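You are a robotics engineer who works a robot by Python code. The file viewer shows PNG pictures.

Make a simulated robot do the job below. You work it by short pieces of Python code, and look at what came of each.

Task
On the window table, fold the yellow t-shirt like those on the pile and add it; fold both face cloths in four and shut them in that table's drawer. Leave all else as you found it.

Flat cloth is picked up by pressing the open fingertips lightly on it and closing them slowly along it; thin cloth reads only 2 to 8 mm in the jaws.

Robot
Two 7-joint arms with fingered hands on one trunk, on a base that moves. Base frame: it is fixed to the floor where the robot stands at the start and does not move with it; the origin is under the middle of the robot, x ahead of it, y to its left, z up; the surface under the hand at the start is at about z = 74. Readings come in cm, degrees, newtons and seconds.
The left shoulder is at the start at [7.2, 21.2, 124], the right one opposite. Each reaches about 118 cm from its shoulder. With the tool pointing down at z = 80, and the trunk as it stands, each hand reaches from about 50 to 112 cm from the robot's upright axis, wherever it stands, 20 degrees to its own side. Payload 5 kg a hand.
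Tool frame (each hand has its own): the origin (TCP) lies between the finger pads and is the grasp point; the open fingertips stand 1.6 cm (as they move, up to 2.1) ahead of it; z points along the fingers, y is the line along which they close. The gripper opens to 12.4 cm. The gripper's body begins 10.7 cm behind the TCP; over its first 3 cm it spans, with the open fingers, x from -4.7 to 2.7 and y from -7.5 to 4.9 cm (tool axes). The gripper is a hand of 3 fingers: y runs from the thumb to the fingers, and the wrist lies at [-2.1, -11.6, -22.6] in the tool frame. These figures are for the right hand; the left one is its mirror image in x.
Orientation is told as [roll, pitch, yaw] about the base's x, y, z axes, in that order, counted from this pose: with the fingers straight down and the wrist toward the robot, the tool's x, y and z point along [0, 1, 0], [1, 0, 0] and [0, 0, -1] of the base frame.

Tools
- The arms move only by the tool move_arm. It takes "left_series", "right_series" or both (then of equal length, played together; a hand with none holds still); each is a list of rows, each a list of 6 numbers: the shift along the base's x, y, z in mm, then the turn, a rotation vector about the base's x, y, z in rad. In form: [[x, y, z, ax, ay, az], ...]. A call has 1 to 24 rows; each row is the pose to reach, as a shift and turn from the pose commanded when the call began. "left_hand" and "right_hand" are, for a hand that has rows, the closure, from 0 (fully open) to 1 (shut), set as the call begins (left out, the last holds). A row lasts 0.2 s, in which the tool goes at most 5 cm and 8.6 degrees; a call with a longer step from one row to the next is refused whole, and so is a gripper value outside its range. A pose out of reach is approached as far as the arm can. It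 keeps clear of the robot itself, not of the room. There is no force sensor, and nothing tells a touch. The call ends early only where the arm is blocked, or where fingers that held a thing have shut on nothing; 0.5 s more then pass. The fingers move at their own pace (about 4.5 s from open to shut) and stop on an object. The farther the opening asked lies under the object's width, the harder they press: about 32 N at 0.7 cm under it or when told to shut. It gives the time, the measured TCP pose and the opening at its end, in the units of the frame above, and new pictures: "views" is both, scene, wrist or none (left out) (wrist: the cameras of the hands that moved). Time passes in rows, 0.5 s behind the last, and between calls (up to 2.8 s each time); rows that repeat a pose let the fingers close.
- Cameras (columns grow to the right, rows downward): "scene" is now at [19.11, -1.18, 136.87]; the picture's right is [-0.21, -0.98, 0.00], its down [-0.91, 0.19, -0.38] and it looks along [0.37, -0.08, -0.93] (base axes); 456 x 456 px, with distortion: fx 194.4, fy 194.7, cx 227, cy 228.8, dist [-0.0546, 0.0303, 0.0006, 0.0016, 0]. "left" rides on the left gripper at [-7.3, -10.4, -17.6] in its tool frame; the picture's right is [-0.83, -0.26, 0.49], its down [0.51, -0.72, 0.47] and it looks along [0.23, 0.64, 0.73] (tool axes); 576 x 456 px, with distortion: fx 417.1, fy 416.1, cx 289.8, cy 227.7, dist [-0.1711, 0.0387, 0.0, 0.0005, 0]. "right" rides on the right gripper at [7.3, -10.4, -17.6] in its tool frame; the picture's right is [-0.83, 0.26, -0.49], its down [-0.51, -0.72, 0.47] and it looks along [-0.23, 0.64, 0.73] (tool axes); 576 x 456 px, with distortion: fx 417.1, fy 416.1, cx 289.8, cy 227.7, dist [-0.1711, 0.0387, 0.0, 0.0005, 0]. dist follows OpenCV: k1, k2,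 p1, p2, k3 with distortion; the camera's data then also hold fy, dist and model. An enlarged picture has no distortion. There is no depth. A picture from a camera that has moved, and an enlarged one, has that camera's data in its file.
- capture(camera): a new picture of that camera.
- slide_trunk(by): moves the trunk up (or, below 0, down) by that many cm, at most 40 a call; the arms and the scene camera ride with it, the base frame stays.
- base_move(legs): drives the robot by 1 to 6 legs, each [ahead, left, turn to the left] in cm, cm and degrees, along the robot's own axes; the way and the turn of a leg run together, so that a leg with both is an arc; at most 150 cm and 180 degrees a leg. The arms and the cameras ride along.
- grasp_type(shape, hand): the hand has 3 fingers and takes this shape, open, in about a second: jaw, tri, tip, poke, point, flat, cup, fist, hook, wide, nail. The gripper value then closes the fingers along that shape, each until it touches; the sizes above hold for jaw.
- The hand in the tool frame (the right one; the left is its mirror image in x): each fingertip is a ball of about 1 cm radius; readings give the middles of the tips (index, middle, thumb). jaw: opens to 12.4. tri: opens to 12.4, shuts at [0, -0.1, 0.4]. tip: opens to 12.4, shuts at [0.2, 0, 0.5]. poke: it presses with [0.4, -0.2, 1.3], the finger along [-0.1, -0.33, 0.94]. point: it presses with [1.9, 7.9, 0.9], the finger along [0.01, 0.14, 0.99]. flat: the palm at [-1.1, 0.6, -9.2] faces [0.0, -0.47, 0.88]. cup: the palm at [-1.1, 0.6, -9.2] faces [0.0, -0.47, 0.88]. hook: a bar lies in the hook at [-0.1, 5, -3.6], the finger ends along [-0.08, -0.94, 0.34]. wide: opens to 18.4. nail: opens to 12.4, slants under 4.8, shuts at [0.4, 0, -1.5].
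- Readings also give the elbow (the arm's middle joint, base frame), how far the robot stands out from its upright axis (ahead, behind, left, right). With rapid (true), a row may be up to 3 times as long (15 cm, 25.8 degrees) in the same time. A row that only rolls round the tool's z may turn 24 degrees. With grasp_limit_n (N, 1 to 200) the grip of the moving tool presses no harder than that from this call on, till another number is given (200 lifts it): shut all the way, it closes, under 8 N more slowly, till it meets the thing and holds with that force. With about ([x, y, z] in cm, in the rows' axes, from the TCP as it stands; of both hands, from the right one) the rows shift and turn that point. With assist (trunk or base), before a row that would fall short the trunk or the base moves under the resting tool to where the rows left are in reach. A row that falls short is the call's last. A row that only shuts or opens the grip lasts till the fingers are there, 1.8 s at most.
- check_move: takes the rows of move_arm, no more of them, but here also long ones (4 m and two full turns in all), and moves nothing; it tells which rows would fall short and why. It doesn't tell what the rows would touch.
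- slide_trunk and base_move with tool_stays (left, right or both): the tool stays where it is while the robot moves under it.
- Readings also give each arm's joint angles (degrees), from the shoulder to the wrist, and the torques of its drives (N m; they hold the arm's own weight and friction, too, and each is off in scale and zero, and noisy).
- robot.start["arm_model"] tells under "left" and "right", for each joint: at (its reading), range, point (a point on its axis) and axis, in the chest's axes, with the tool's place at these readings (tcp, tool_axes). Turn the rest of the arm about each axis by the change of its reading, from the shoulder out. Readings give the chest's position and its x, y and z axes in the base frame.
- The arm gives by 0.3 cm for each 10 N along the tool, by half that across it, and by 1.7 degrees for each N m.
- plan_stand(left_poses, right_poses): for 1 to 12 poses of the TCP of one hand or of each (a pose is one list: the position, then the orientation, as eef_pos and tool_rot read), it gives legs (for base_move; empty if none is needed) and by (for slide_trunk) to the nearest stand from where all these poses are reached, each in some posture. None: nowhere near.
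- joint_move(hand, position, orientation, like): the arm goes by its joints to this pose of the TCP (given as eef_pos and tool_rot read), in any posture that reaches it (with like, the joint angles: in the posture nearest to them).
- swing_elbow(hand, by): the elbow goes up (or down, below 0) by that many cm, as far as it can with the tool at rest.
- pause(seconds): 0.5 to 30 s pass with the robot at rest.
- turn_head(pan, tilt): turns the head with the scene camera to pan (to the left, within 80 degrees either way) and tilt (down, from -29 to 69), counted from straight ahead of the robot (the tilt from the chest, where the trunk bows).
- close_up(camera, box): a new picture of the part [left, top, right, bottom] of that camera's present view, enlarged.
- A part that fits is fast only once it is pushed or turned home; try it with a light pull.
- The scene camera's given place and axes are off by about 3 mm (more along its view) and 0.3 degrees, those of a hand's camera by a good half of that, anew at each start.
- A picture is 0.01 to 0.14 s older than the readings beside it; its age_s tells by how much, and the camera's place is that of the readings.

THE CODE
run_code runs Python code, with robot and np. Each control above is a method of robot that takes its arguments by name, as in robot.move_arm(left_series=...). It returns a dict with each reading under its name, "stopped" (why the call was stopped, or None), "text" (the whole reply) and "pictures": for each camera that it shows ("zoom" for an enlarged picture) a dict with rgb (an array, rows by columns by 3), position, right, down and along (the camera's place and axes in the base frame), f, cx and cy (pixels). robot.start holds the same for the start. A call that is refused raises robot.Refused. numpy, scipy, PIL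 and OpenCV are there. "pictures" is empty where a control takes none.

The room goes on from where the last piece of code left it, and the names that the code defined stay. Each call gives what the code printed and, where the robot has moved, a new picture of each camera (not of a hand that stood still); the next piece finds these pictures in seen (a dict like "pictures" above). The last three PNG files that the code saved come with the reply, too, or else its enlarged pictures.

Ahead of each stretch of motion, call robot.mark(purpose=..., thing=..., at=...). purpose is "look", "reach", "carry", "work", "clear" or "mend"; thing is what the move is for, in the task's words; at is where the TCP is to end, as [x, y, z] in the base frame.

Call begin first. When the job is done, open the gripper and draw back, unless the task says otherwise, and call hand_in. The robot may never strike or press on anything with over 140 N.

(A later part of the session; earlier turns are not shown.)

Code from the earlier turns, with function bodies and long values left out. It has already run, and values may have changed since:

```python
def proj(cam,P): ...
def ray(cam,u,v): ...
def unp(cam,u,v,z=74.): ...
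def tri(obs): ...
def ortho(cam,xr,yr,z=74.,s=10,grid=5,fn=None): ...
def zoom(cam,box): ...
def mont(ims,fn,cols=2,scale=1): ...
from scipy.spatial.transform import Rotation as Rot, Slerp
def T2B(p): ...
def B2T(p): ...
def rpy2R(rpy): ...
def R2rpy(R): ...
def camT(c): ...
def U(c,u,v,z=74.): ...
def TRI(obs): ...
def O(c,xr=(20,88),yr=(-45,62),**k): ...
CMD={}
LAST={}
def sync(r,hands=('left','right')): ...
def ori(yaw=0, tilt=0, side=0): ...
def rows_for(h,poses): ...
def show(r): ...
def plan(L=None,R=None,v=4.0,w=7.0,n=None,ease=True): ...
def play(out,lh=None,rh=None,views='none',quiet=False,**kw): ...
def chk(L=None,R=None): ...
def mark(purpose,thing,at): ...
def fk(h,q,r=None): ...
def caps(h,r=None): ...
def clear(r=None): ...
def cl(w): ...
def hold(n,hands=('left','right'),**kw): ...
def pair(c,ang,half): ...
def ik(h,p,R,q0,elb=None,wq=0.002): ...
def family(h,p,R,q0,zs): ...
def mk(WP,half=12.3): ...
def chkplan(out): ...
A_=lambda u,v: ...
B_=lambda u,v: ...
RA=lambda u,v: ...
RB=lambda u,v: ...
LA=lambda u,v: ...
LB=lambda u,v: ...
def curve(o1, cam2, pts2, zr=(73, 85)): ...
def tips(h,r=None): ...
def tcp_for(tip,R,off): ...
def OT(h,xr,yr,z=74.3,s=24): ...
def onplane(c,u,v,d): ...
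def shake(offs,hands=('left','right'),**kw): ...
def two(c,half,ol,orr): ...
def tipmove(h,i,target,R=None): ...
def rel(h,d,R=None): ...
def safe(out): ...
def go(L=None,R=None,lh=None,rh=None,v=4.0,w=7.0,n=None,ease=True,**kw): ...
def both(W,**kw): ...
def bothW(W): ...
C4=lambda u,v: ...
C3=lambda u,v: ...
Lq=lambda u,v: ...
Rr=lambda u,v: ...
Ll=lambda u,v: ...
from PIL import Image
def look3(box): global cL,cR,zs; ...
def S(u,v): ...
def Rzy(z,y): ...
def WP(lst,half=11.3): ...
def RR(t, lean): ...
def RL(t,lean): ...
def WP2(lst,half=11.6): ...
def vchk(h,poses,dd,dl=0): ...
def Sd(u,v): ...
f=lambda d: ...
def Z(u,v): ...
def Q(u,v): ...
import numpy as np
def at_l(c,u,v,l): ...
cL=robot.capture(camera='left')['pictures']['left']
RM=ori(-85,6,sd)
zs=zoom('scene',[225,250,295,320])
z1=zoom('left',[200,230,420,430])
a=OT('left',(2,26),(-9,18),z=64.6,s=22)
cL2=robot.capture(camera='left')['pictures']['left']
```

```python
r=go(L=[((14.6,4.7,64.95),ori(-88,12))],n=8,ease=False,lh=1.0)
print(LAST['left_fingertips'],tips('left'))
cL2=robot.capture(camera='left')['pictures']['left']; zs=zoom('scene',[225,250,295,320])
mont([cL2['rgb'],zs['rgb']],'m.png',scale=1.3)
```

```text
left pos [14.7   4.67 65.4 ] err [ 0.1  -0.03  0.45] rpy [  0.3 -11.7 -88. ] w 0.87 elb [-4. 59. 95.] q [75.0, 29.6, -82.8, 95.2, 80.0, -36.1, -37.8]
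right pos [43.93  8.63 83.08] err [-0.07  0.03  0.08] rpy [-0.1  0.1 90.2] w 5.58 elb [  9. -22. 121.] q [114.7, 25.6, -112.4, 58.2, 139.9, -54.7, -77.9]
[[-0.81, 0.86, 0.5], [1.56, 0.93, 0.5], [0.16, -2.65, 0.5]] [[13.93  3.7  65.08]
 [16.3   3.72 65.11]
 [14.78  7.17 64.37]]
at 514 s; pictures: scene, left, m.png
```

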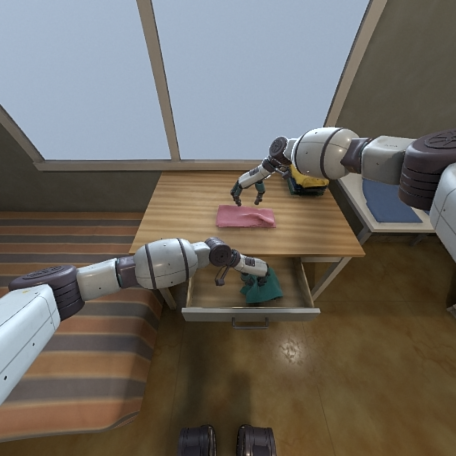

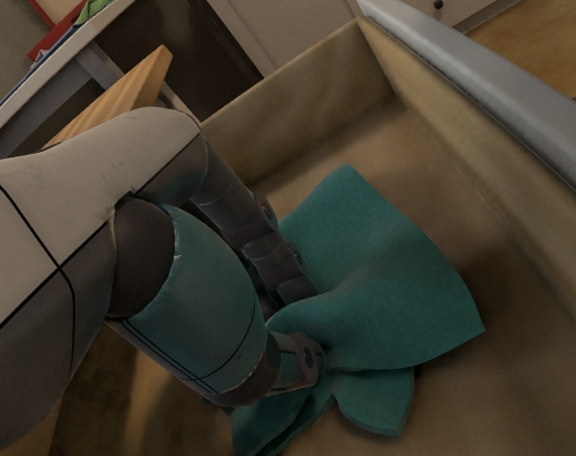

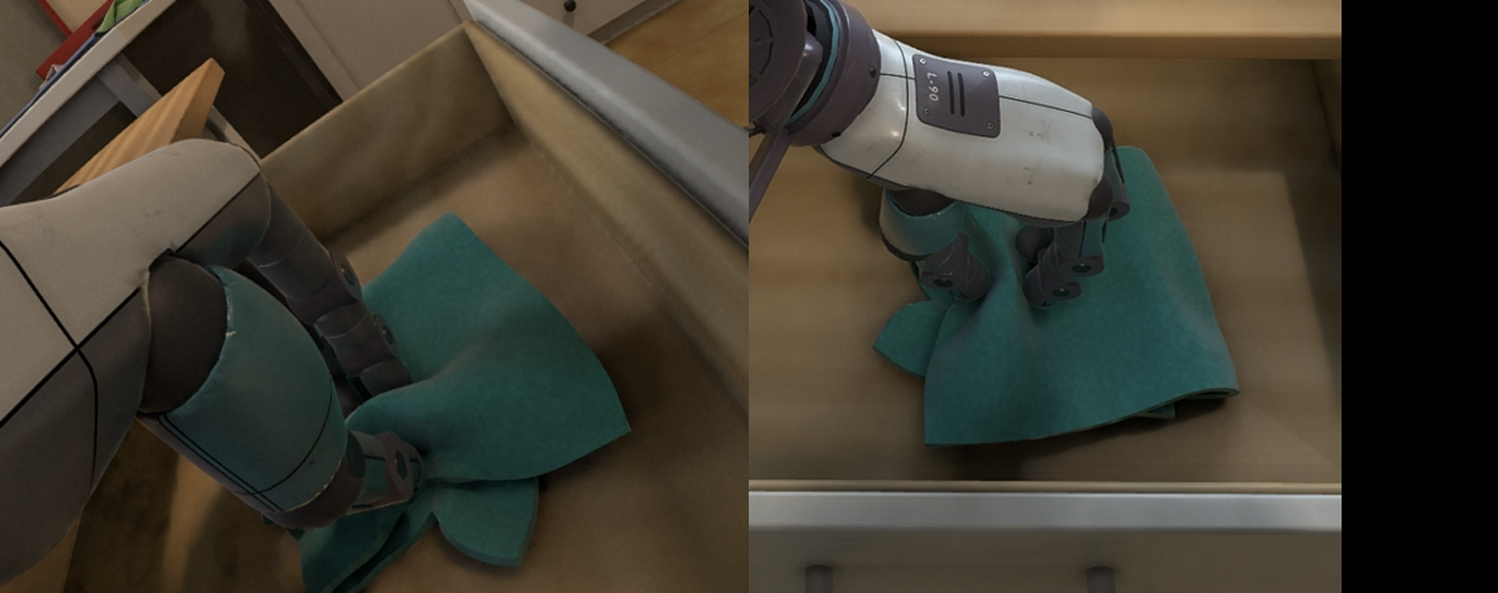

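```python
r=go(L=[((14.6,4.7,65.4),ori(-88,10))],n=3)
print(LAST['left_fingertips'])
try:
    r=go(L=[((14.4,3.5,70.5),ori(-88,5))],v=1.2)
except RuntimeError as e: print(e)
print(LAST['left_fingertips'])
cL2=robot.capture(camera='left')['pictures']['left']; zs=zoom('scene',[225,250,295,320])
mont([cL2['rgb'],zs['rgb']],'m.png',scale=1.3)
```

```text
left pos [14.65  4.63 65.57] err [ 0.05 -0.07  0.17] rpy [  0.1 -10.1 -87.9] w 0.0 elb [-3. 59. 96.] q [75.8, 29.3, -83.3, 95.6, 78.0, -37.4, -35.0]
right pos [43.97  8.64 83.1 ] err [-0.03  0.04  0.1 ] rpy [-0.1  0.1 90.3] w 5.58 elb [  9. -22. 121.] q [114.8, 25.6, -112.4, 58.3, 139.9, -54.7, -77.9]
[[-0.91, 0.39, 0.48], [1.66, 0.57, 0.33], [0.13, -2.08, 0.34]]
left pos [14.4   3.55 70.52] err [0.   0.05 0.02] rpy [  0.   -4.9 -88.1] w 0.0 elb [-1. 58. 98.] q [80.2, 27.9, -83.3, 100.0, 71.9, -45.2, -23.9]
right pos [43.98  8.63 83.06] err [-0.02  0.03  0.06] rpy [-0.1  0.1 90.3] w 5.58 elb [  9. -22. 121.] q [114.7, 25.6, -112.4, 58.3, 139.9, -54.7, -77.9]
[[-0.91, 0.39, 0.48], [1.39, 0.49, 0.52], [0.01, -2.08, 0.38]]
at 517 s; pictures: scene, left, m.png
```

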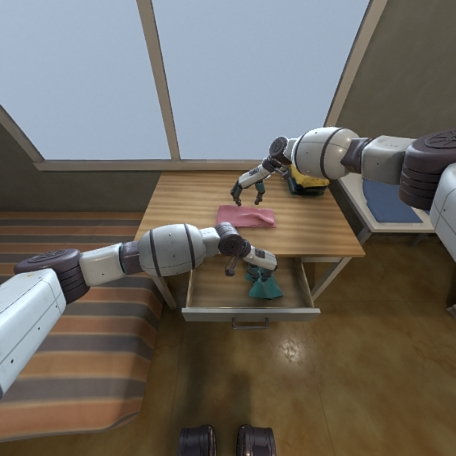

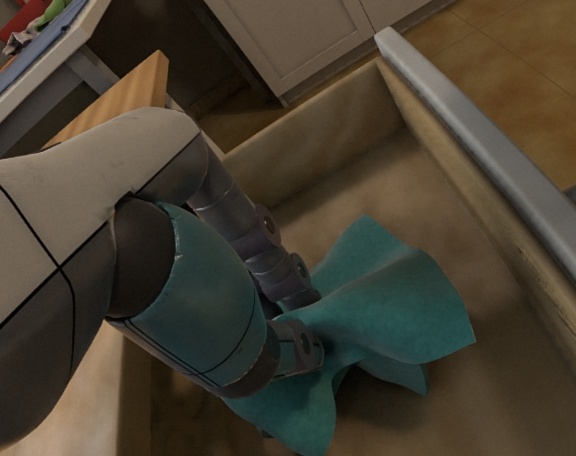

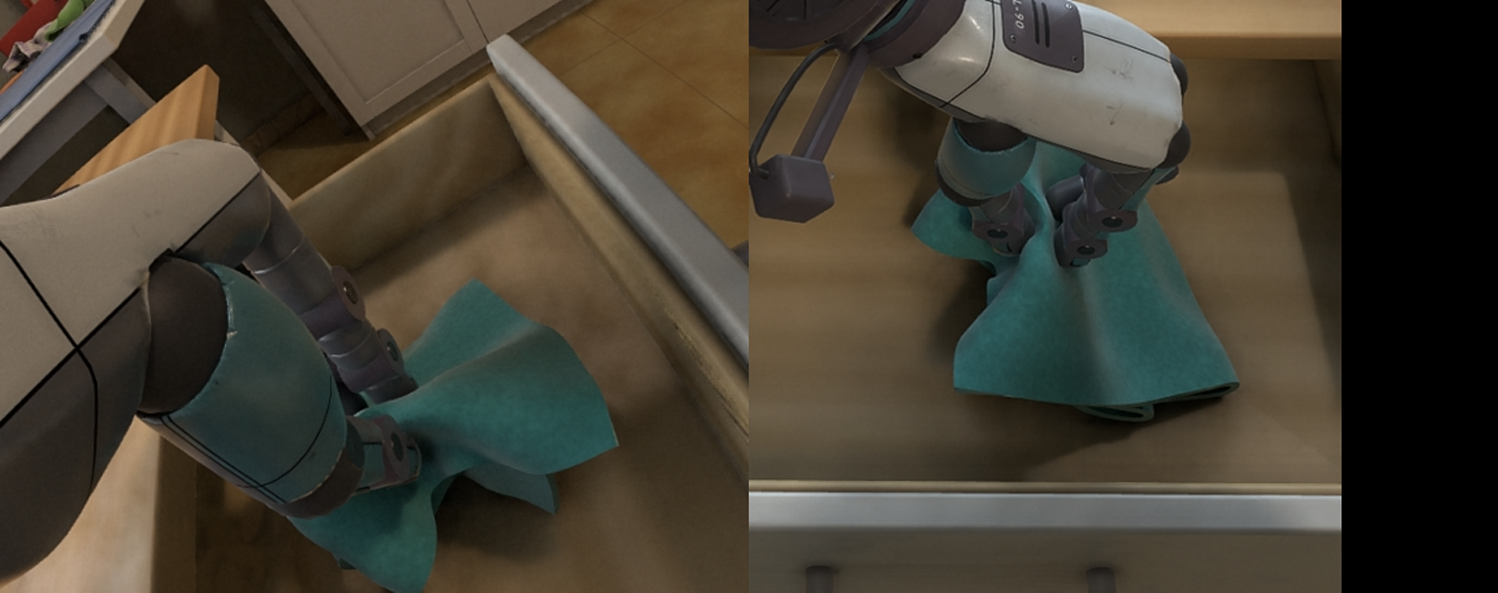

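```python
r=go(L=[((14.2,-1.5,73.8),ori(-88,0)),((14,-7,74.8),ori(-88,0))],v=1.8)
print(LAST['left_fingertips'])
cL2=robot.capture(camera='left')['pictures']['left']; zs=zoom('scene',[235,250,305,320])
mont([cL2['rgb'],zs['rgb']],'m.png',scale=1.3)
```

```text
left pos [14.06 -7.01 74.81] err [ 0.06 -0.01  0.01] rpy [  0.   -0.2 -87.9] w 0.0 elb [  4.  47. 100.] q [85.5, 15.1, -84.8, 95.8, 66.0, -52.8, -11.2]
right pos [43.98  8.65 83.06] err [-0.02  0.05  0.06] rpy [-0.1  0.1 90.3] w 5.58 elb [  9. -22. 121.] q [114.8, 25.6, -112.4, 58.3, 139.9, -54.7, -77.8]
[[-0.91, 0.39, 0.48], [1.39, 0.49, 0.52], [-0.02, -2.28, 0.36]]
at 520 s; pictures: scene, left, m.png
```

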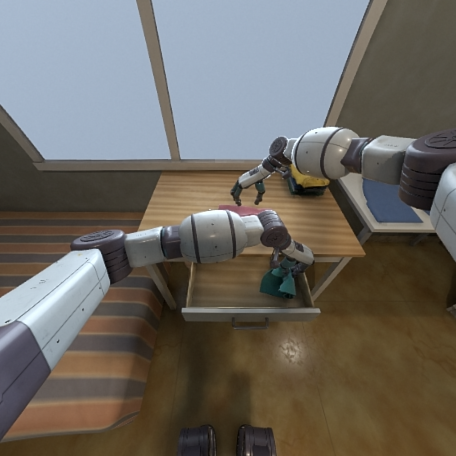

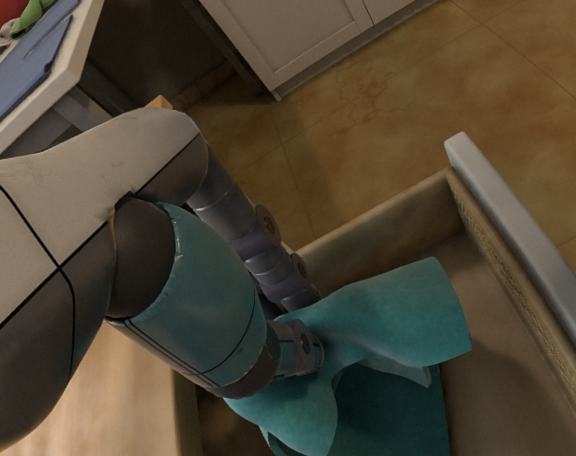

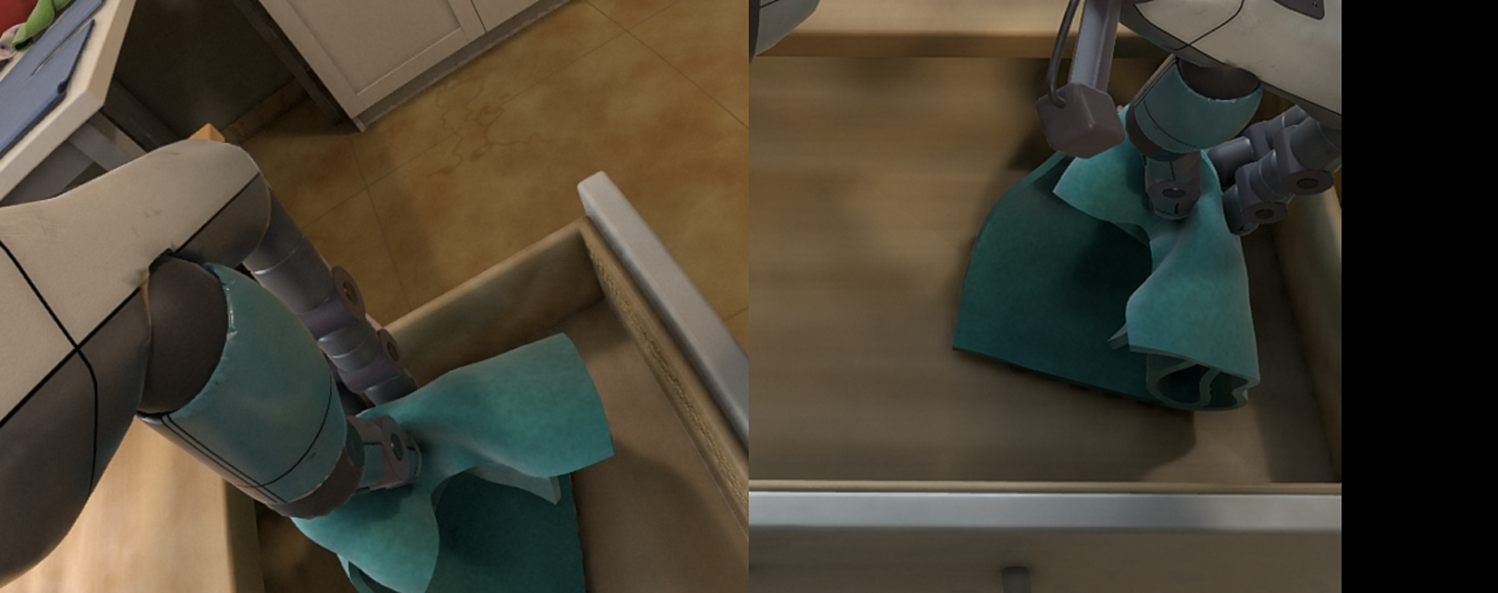

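```python
z2=zoom('scene',[252,262,292,302])
Image.fromarray(np.clip(z2['rgb'].astype(float)*1.7,0,255).astype(np.uint8)).resize((912,912),Image.LANCZOS).save('a.png')
O(z2,xr=(4,26),yr=(-12,10),z=63.7,s=28,fn='b.png');
```

```text
at 520 s; pictures: a.png, b.png
```

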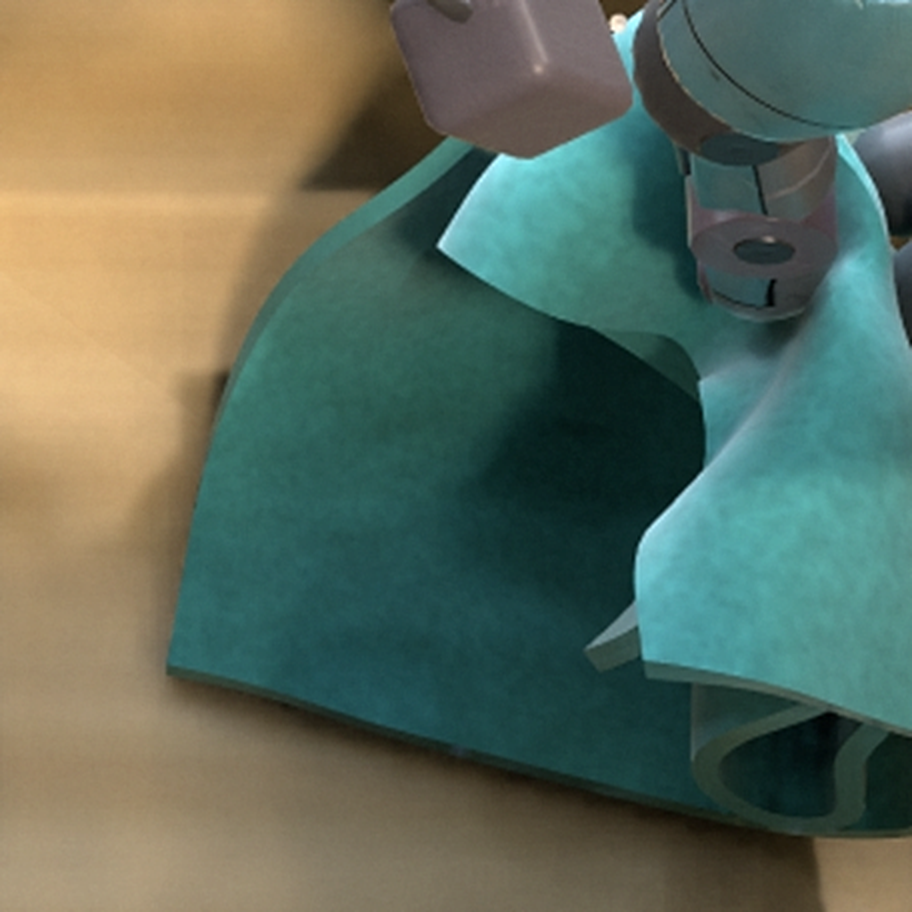

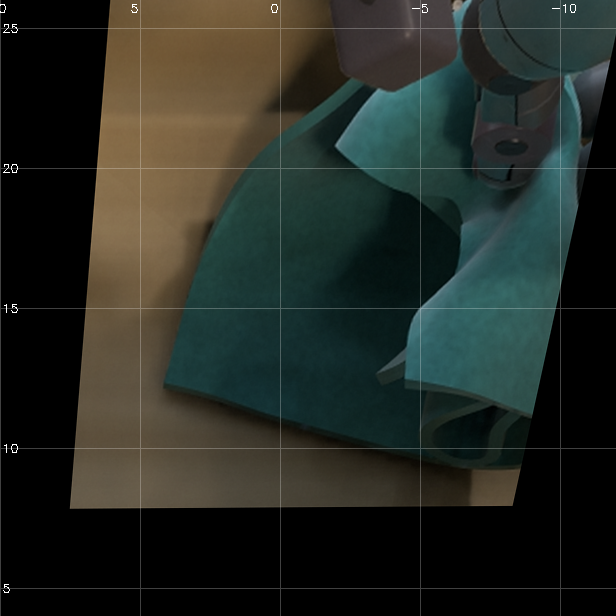

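```python
mark('mend','green face cloth',(40,30,102))
W=[((13.5,-1,84),ori(-88,0)),((15,14,98),ori(-85,3)),((38,32,102),ori(-85,5))]
chkplan(plan(L=W))
r=go(L=W,v=3.0)
print(LAST['left_fingertips'],clear())
look3([150,150,250,250])
```

```text
18 every row is in reach
left pos [ 37.98  31.99 101.99] err [-0.02 -0.01 -0.01] rpy [ -0.   -4.9 -84.9] w 0.0 elb [  1.  67. 114.] q [100.7, 40.5, -63.3, 79.8, 106.7, -75.7, -51.1]
right pos [43.97  8.64 83.05] err [-0.03  0.04  0.05] rpy [-0.1  0.1 90.3] w 5.58 elb [  9. -22. 121.] q [114.9, 25.6, -112.4, 58.4, 139.9, -54.7, -77.8]
[[-0.91, 0.39, 0.48], [1.39, 0.49, 0.52], [0.07, -2.13, 0.42]] [(18.4, 'fing', 'hand'), (19.9, 'fing', 'fing')]
at 526 s; pictures: scene, left, m.png
```

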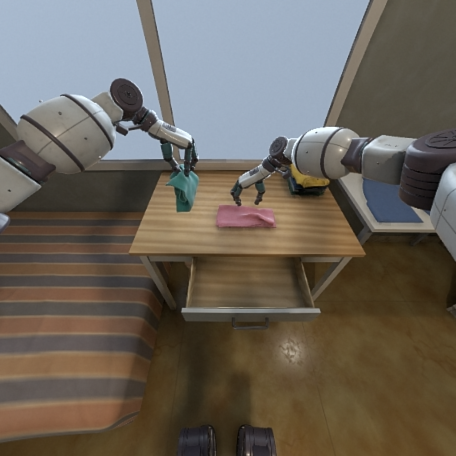

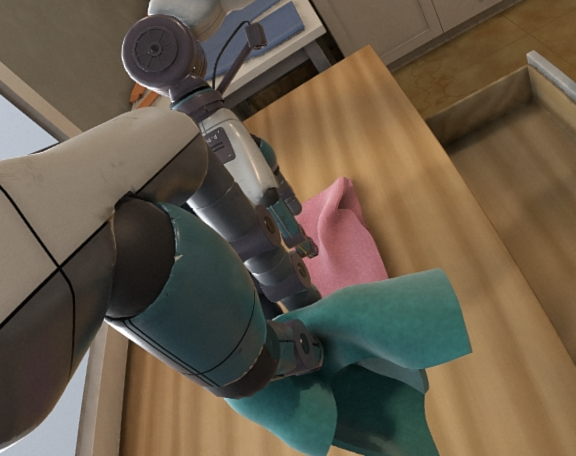

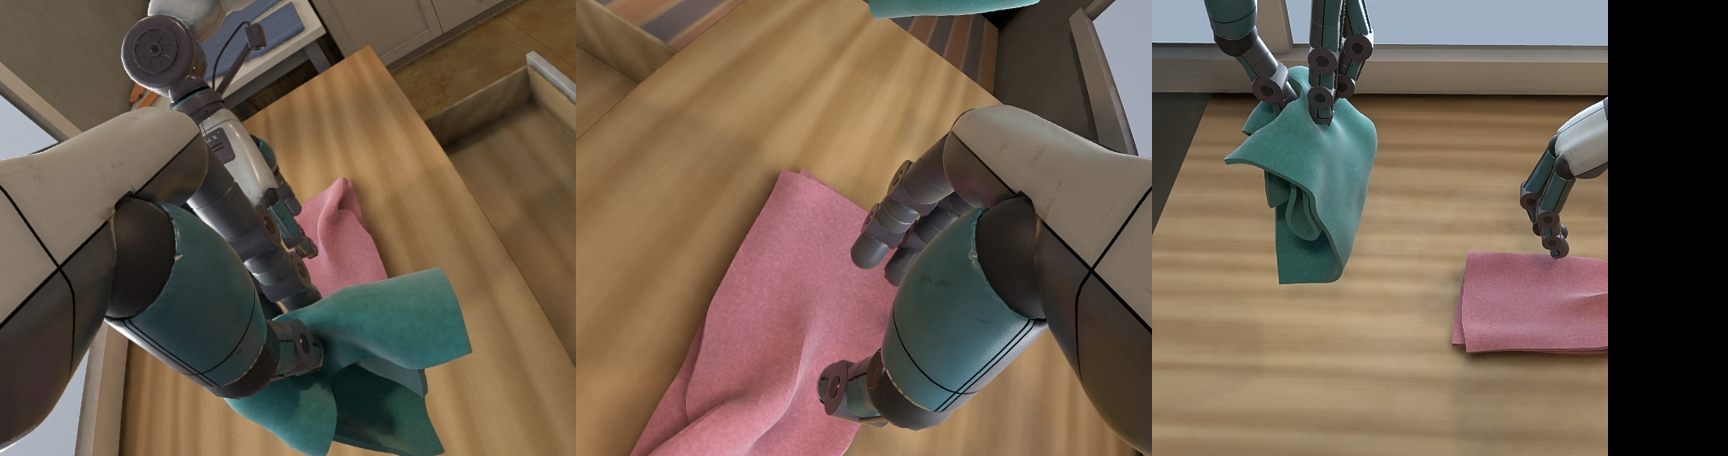

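```python
z1=zoom('left',[300,245,500,425]); z2=zoom('scene',[162,162,204,204])
mont([z1['rgb'],z2['rgb']],'m.png',scale=1.4)
print(TRI([(cL,471,351),(zs,76,161)]))
```

```text
(array([ 30.48,  37.2 , 102.34]), array([0.14, 0.14]))
at 528 s; pictures: m.png
```

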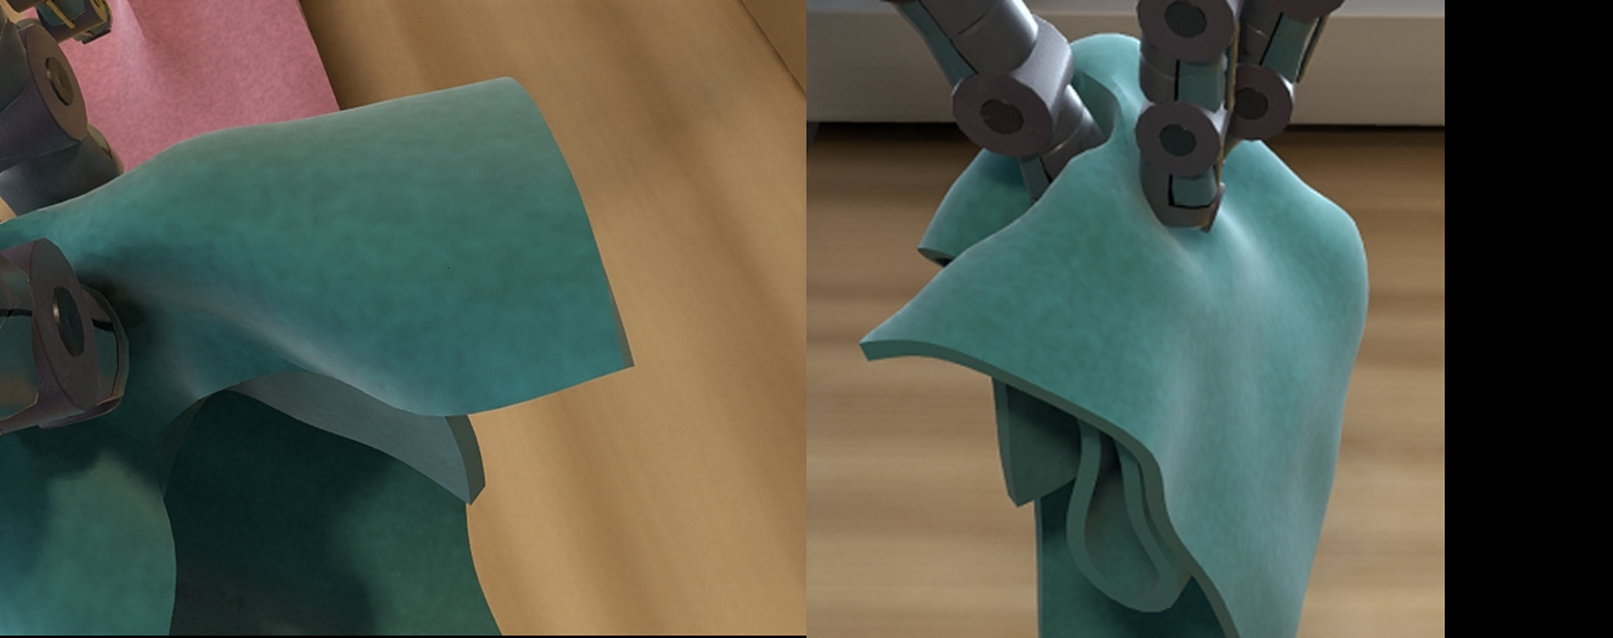

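```python
k=1.4
Zp=lambda L:[((u-806)/k,v/k) for u,v in L]
D=TRI([(z1,632/k,365/k),(z2,(862-806)/k,347/k)])[0]; print('D',D)
op=Zp([(862,347),(900,340),(960,350),(1020,378),(1080,408),(1135,440),(1160,470)])
for u,v in [(610,290),(585,205),(550,125)]: print('open',curve((z1,u/k,v/k),z2,op,zr=(95,108)))
fr=Zp([(862,343),(900,312),(950,265),(1000,232),(1040,195),(1070,160),(1105,140)])
for u,v in [(540,395),(450,414),(370,392),(300,366)]: print('free',curve((z1,u/k,v/k),z2,fr,zr=(95,108)))
print(tips('left'))
```

```text
D [ 30.45  37.36 102.43]
open (array([ 30.25,  36.68, 102.75]), np.float64(0.5))
open (array([ 30.08,  35.64, 102.8 ]), np.float64(0.3))
open (array([ 30.03,  34.14, 102.15]), np.float64(0.5))
free (array([ 31.51,  37.29, 102.15]), np.float64(0.4))
free (array([ 32.62,  37.05, 101.9 ]), np.float64(0.4))
free (array([ 33.43,  36.52, 102.05]), np.float64(0.4))
free (array([ 34.15,  35.97, 102.25]), np.float64(0.3))
[[ 37.11  31.48 101.55]
 [ 39.41  31.59 101.51]
 [ 37.86  34.08 101.39]]
at 528 s; pictures: none, as the robot has not moved
```

```python
pL0,RL0=CMD['left']
gp=np.array([32.1,35.0,102.5]); gd=np.array([0.6,-0.8,0])
gp_t=RL0.T@(gp-pL0); gd_t=RL0.T@gd; D_t=RL0.T@(D-pL0)
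for pl,yaw in [((44,30,110),0),((44,30,112),-5),((44,32,108),0)]:
    RL1=Rot.from_euler('z',yaw+85,degrees=True).as_matrix()@RL0; pl=np.array(pl,float)
    g=pl+RL1@gp_t; dr=RL1@gd_t
    Rg=Rzy(dr+[0,0,-0.2],(0,0,1))
    print(g,dr)
    o=plan(L=[((pL0+pl)/2,Rot.from_euler('z',(yaw+85)/2,degrees=True).as_matrix()@RL0),(pl,RL1),(pl,RL1)],R=[((33,10,95),ori(65,40)),(g-7*Rg[:,2],Rg),(g,Rg)]); chkplan(o)
```

```text
[ 40.5   24.38 110.5 ] [ 0.85  0.53 -0.  ]
18 every row is in reach
[ 40.02  24.71 112.5 ] [ 0.89  0.45 -0.  ]
19 every row is in reach
[ 40.5   26.38 108.5 ] [ 0.85  0.53 -0.  ]
18 every row is in reach
at 528 s; pictures: scene
```

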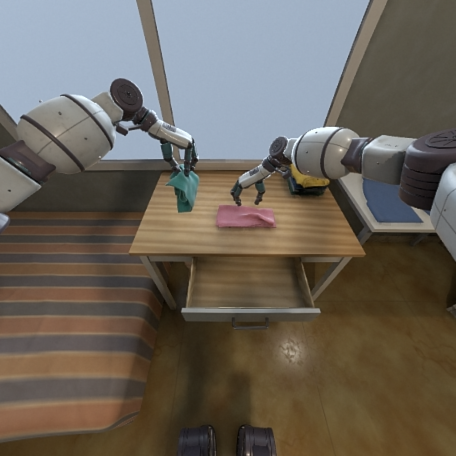

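```python
pl=np.array((44,30,112.)); yaw=-5
RL1=Rot.from_euler('z',yaw+85,degrees=True).as_matrix()@RL0
g=pl+RL1@gp_t; dr=RL1@gd_t; Rg=Rzy(dr+[0,0,-0.2],(0,0,1))
mark('mend','green face cloth',tuple(g))
r=go(L=[((pL0+pl)/2,Rot.from_euler('z',(yaw+85)/2,degrees=True).as_matrix()@RL0),(pl,RL1)],R=[((33,10,97),ori(62,42)),(g-6.5*Rg[:,2],Rg)],rh=cl(4.5))
print(clear(),pl+RL1@D_t)
look3([165,120,255,210])
```

```text
left pos [ 44.02  29.97 112.03] err [ 0.02 -0.03  0.03] rpy [ 0.  -5.  -5.2] w 0.0 elb [  3.  66. 122.] q [112.5, 39.1, -72.0, 94.8, 56.3, -77.0, 48.6]
right pos [ 34.32  21.79 113.83] err [-0.02 -0.04  0.06] rpy [ -0.3 -78.4  27.2] w 4.65 elb [ -5. -30.  98.] q [73.9, 37.0, -61.1, 118.0, 127.4, 40.6, -82.6]
[(5.5, 'fing', 'fing'), (6.4, 'hand', 'fing')] [ 37.42  23.5  112.43]
at 532 s; pictures: scene, right, left, m.png
```

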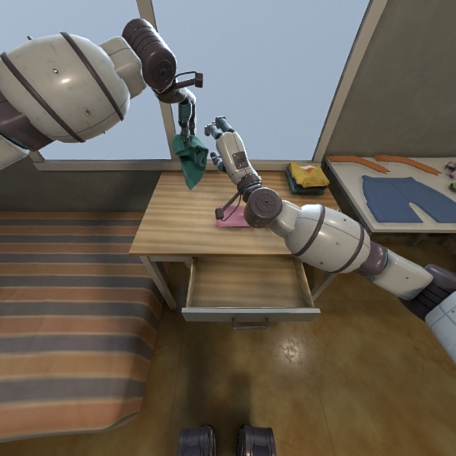

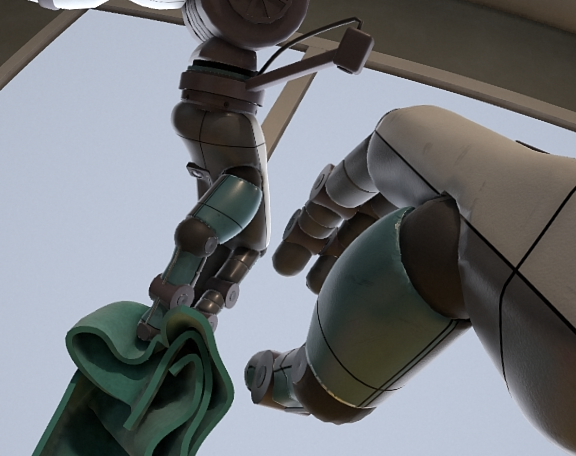

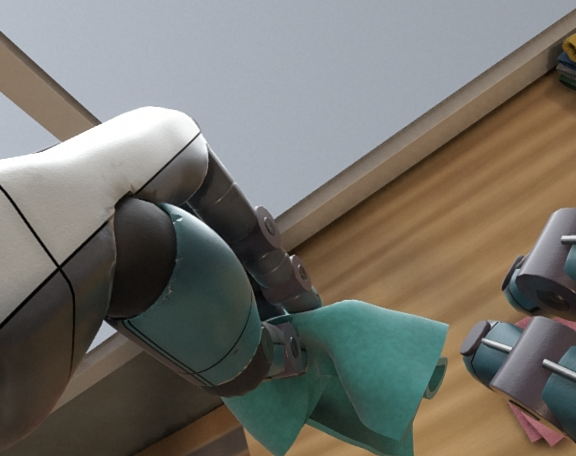

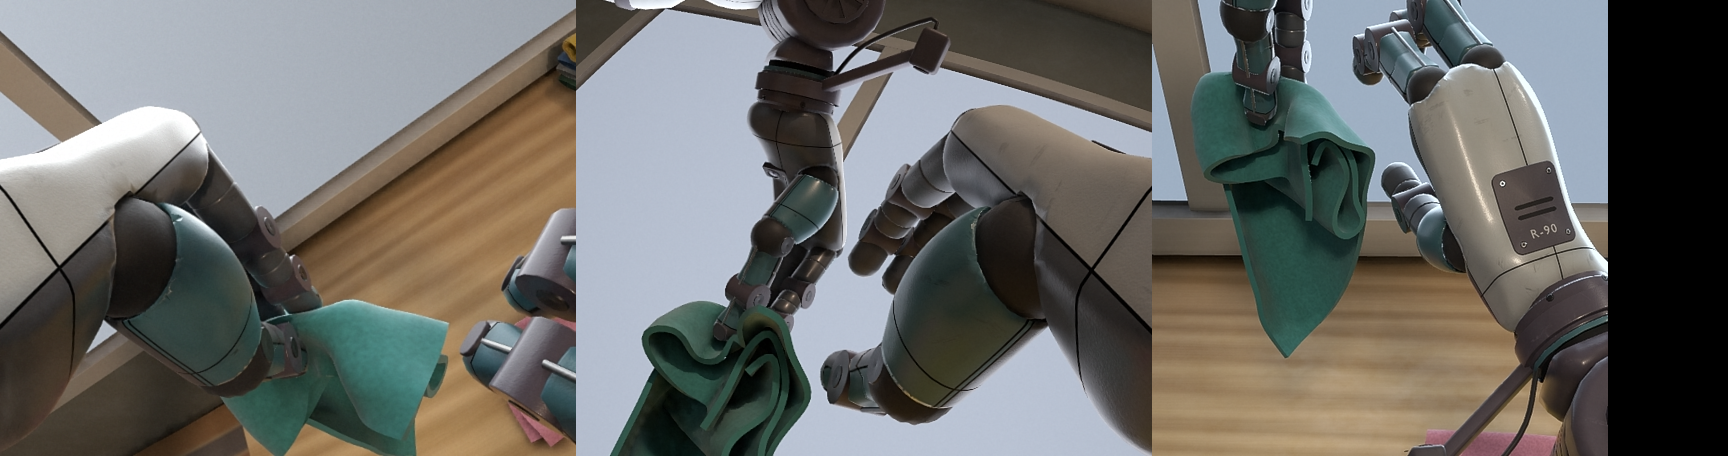

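```python
z1=zoom('right',[50,280,260,456]); z2=zoom('scene',[168,128,212,172]); z3=zoom('left',[270,290,470,456])
mont([z1['rgb'],z2['rgb'],z3['rgb']],'m.png',cols=3,scale=1.1)
```

```text
at 533 s; pictures: m.png
```

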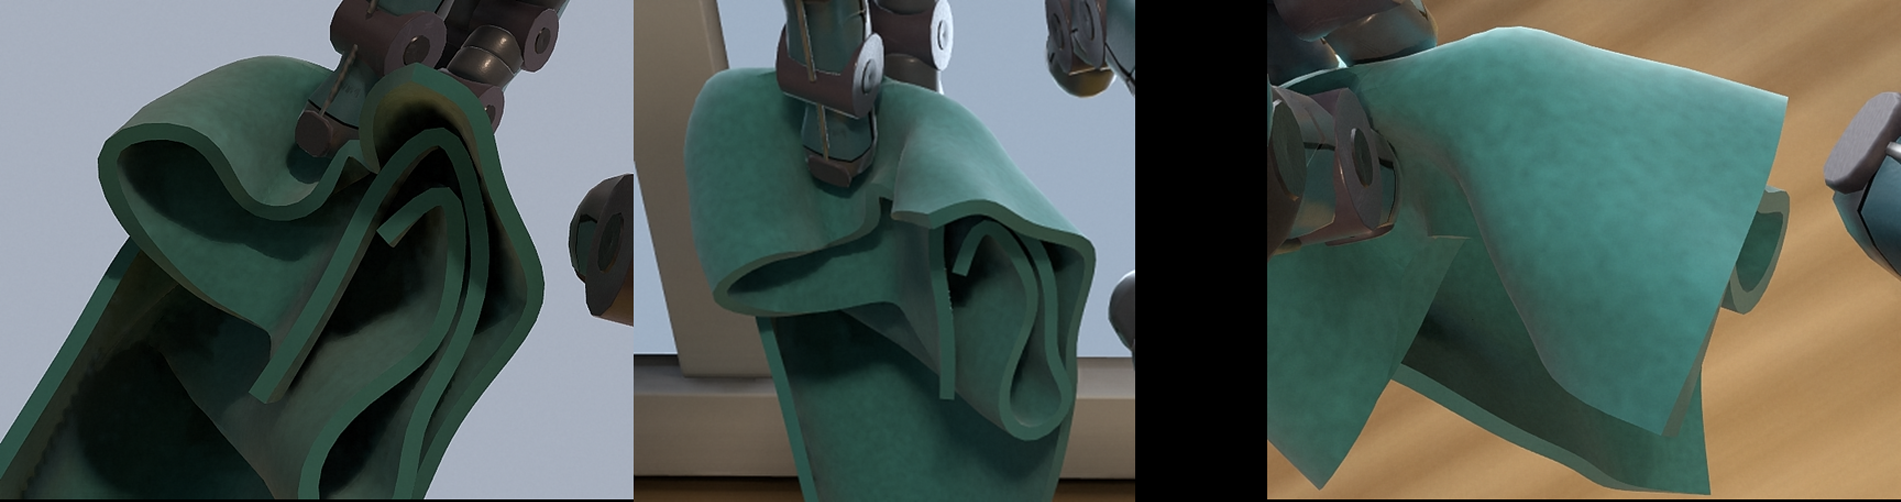

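```python
k=1.1
A1=lambda u,v:(z1,u/k,v/k); A2=lambda u,v:(z2,(u-633)/k,v/k); A3=lambda u,v:(z3,(u-1267)/k,v/k)
print('D',TRI([A2(893,214),A3(1664,434)]),TRI([A1(373,170),A3(1664,434)]),TRI([A1(373,170),A2(893,214)]))
print('bend',TRI([A2(1094,243),A3(1787,97)]),TRI([A1(543,285),A3(1787,97)]))
op=[((u-633)/k,v/k) for u,v in [(893,214),(930,215),(970,200),(1010,210),(1050,230),(1094,243)]]
for u,v in [(1690,380),(1712,310),(1740,235),(1765,170)]: print('open',curve(A3(u,v),z2,op,zr=(104,118)))
fr=[((u-633)/k,v/k) for u,v in [(893,212),(897,180),(905,150),(912,120),(905,100)]]
for u,v in [(1600,408),(1550,370),(1520,310),(1490,240)]: print('free',curve(A3(u,v),z2,fr,zr=(104,118)))
print('E',TRI([A1(258,398),A2(947,398)]))
print(tips('left'),tips('right'))
print('thumbR',TRI([A2(1135,310),(cL,470,335)]))
```

```text
D (array([ 35.79,  27.97, 112.57]), array([0.49, 0.49])) (array([ 36.43,  27.94, 110.33]), array([0.03, 0.03])) (array([ 39.84,  29.21, 110.79]), array([0.05, 0.05]))
bend (array([ 40.09,  23.55, 109.79]), array([0.05, 0.05])) (array([ 40.01,  23.78, 109.88]), array([0.19, 0.19]))
open (array([ 36.18,  26.81, 112.7 ]), np.float64(0.4))
open (array([ 36.87,  26.13, 112.45]), np.float64(0.1))
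open (array([ 37.82,  25.34, 111.7 ]), np.float64(0.4))
open (array([ 38.83,  24.55, 110.75]), np.float64(0.5))
free (array([ 35.65,  27.42, 115.2 ]), np.float64(5.4))
free (array([ 36.96,  28.34, 113.3 ]), np.float64(0.1))
free (array([ 38.  ,  28.5 , 112.95]), np.float64(0.1))
free (array([ 38.54,  28.14, 114.15]), np.float64(0.0))
E (array([ 38.76,  28.4 , 105.46]), array([0.21, 0.21]))
[[ 44.05  29.05 111.61]
 [ 44.95  31.33 111.51]
 [ 42.03  30.93 111.51]] [[ 34.88  22.96 116.89]
 [ 35.89  20.94 116.87]
 [ 34.08  21.65 110.48]]
thumbR (array([ 39.89,  22.68, 107.79]), array([0.29, 0.29]))
at 533 s; pictures: none, as the robot has not moved
```

```python
cL=robot.capture(camera='left')['pictures']['left']; cR=robot.capture(camera='right')['pictures']['right']; cS=robot.capture(camera='scene')['pictures']['scene']
mont([cL,cR],'m.png',cols=2,scale=1.5)
mont([cS],'s.png',cols=1,scale=2)
print(tips('left'),tips('right'),LAST['left_fingertips'])
```

```text
[[ 44.05  29.05 111.61]
 [ 44.95  31.33 111.51]
 [ 42.03  30.93 111.51]] [[ 34.88  22.96 116.89]
 [ 35.89  20.94 116.87]
 [ 34.08  21.65 110.48]] [[-0.92, 0.08, 0.43], [1.44, 0.76, 0.59], [0.77, -2.1, 0.34]]
at 533 s; pictures: m.png, s.png
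```

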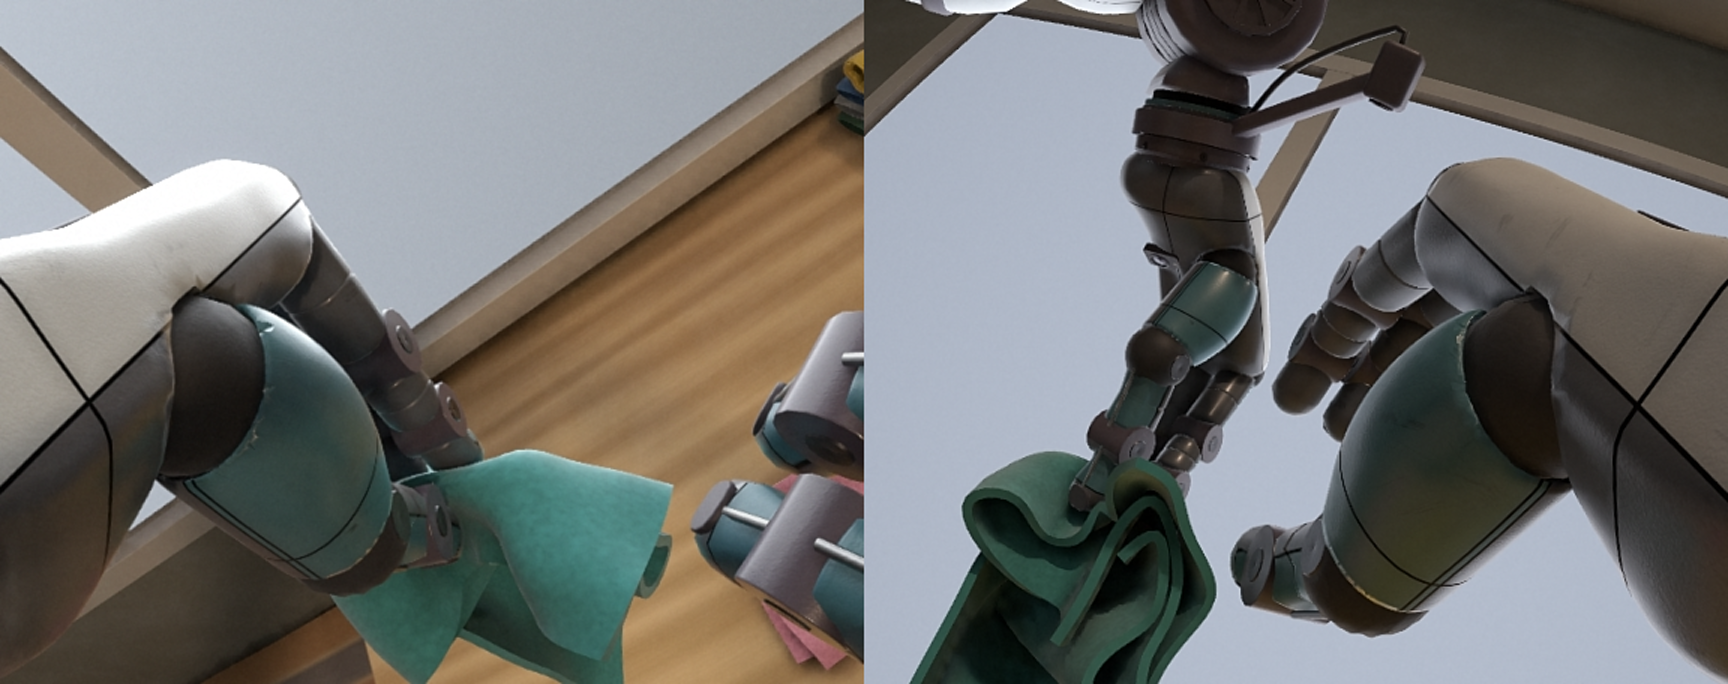

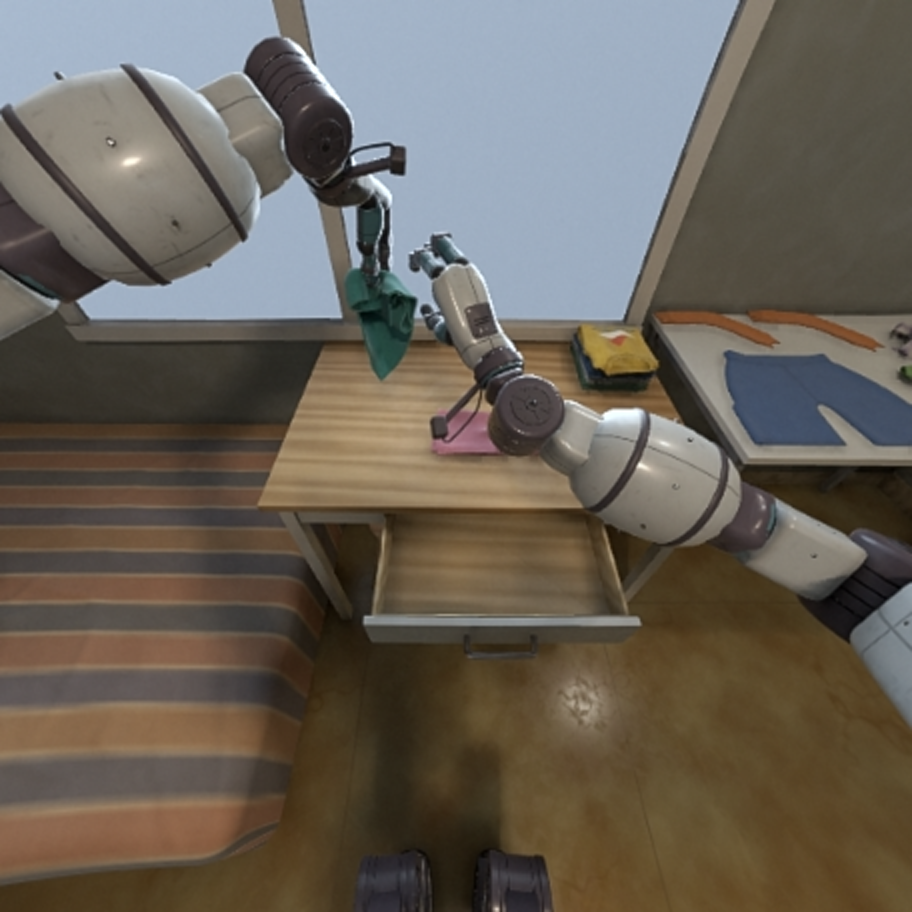

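```python
zs=zoom('scene',[155,120,230,195]); zr=zoom('right',[20,256,260,456]); zl=zoom('left',[220,270,480,456])
Image.fromarray(zs['rgb']).save('a.png');Image.fromarray(zr['rgb']).save('b.png');Image.fromarray(zl['rgb']).save('c.png')
print(zs['rgb'].shape,zr['rgb'].shape,zl['rgb'].shape)
for c in (zs,zr,zl): print(B2T(c['position']))
```

```text
(456, 456, 3) (454, 576, 3) (454, 576, 3)
[-21.58  17.07 139.21]
[ 13.64  19.57 107.19]
[ 31.46  23.89 128.66]
at 533 s; pictures: a.png, b.png, c.png
```

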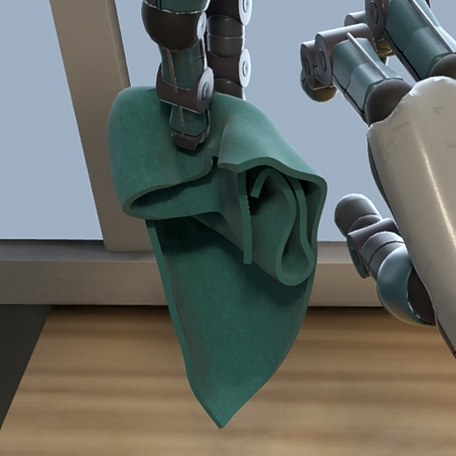

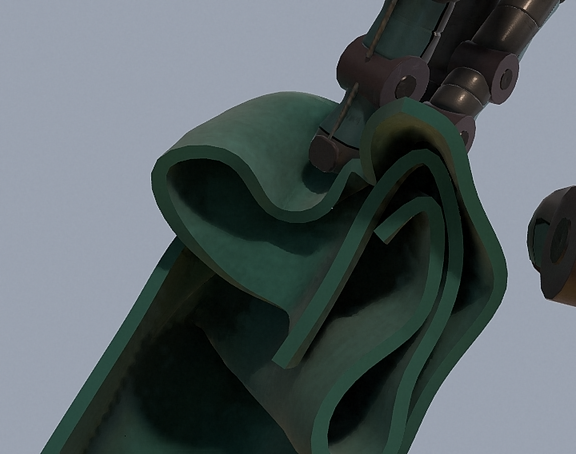

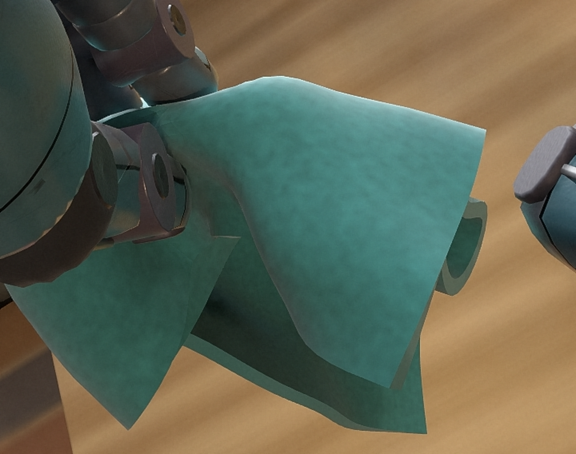

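```python
zr2=zoom('right',[0,330,160,456])
Image.fromarray(zr2['rgb']).save('b.png')
# left edge of back sheet: scene zoom points vs right zoom polyline
for uv in [(152,228),(158,255),(165,282),(172,308)]:
    print(uv,curve((zs,*uv),zr,[(182,240),(165,270),(110,360),(52,452)],zr=(92,112)))
for d in (42,44,46,48,50): print(d,onplane(zs,220,428,d),onplane(zs,192,385,d),onplane(zs,290,340,d))
print(proj(camT(zl),[onplane(zs,220,428,d) for d in (40,42,44,46,48)])[0])
show(LAST)
```

```text
(152, 228) (array([ 39.69,  33.54, 107.2 ]), np.float64(2.4))
(158, 255) (array([ 39.53,  33.45, 105.65]), np.float64(0.7))
(165, 282) (array([ 39.18,  33.25, 104.15]), np.float64(0.5))
(172, 308) (array([ 38.86,  33.05, 102.65]), np.float64(0.8))
42 [42.   32.18 91.65] [42.   33.54 95.1 ] [42.   26.77 98.51]
44 [44.   32.66 90.16] [44.   34.05 93.71] [44.   27.08 97.23]
46 [46.   33.13 88.66] [46.   34.57 92.33] [46.   27.38 95.95]
48 [48.   33.61 87.16] [48.   35.09 90.94] [48.   27.69 94.67]
50 [50.   34.08 85.67] [50.   35.61 89.55] [50.   28.   93.39]
[[408.06 415.93]
 [383.91 374.78]
 [363.11 339.35]
 [345.02 308.53]
 [329.13 281.46]]
left pos [ 44.02  29.97 112.03] err [ 0.02 -0.03  0.03] rpy [ 0.  -5.  -5.2] w 0.0 elb [  3.  66. 122.] q [112.5, 39.1, -72.0, 94.8, 56.3, -77.0, 48.6]
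right pos [ 34.32  21.79 113.83] err [-0.02 -0.04  0.06] rpy [ -0.3 -78.4  27.2] w 4.65 elb [ -5. -30.  98.] q [73.9, 37.0, -61.1, 118.0, 127.4, 40.6, -82.6]
at 533 s; pictures: b.png
```

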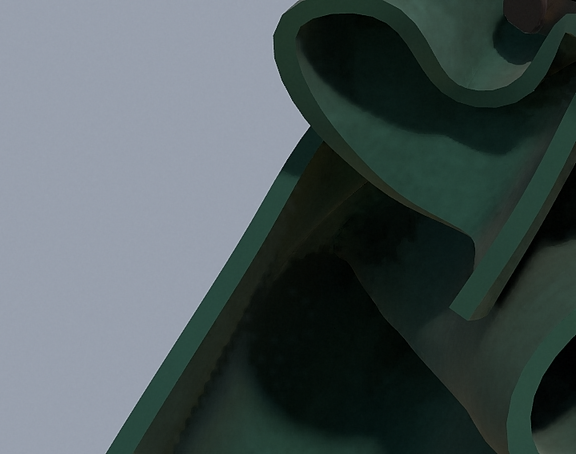

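```python
print(TRI([(zs,220,428),(zl,425,433)]))
for uv in [(210,412),(192,385),(182,345),(172,308),(160,260)]:
    print('left',uv,curve((zs,*uv),zl,[(185,342),(270,390),(345,427),(425,433)],zr=(85,112)))
for uv in [(240,407),(265,378),(290,340),(305,305)]:
    print('right',uv,curve((zs,*uv),zl,[(421,330),(422,380),(426,433)],zr=(85,112)))
zl2=zoom('left',[330,360,450,456]); zs2=zoom('scene',[170,155,215,200]); mont([zl2,zs2],'m.png')
```

```text
(array([39.13, 31.39, 93.78]), array([0.11, 0.11]))
left (210, 412) (array([39.41, 32.03, 94.85]), np.float64(0.6))
left (192, 385) (array([39.7 , 32.94, 96.7 ]), np.float64(0.3))
left (182, 345) (array([40.02, 33.18, 99.4 ]), np.float64(0.5))
left (172, 308) (array([ 40.43,  33.47, 101.7 ]), np.float64(0.1))
left (160, 260) (array([ 41.13,  33.82, 104.45]), np.float64(1.1))
right (240, 407) (array([40.58, 30.3 , 94.4 ]), np.float64(0.6))
right (265, 378) (array([41.44, 28.57, 96.05]), np.float64(19.8))
right (290, 340) (array([40.69, 26.57, 99.35]), np.float64(68.6))
right (305, 305) (array([ 39.99,  25.34, 102.2 ]), np.float64(103.3))
at 533 s; pictures: m.png
```

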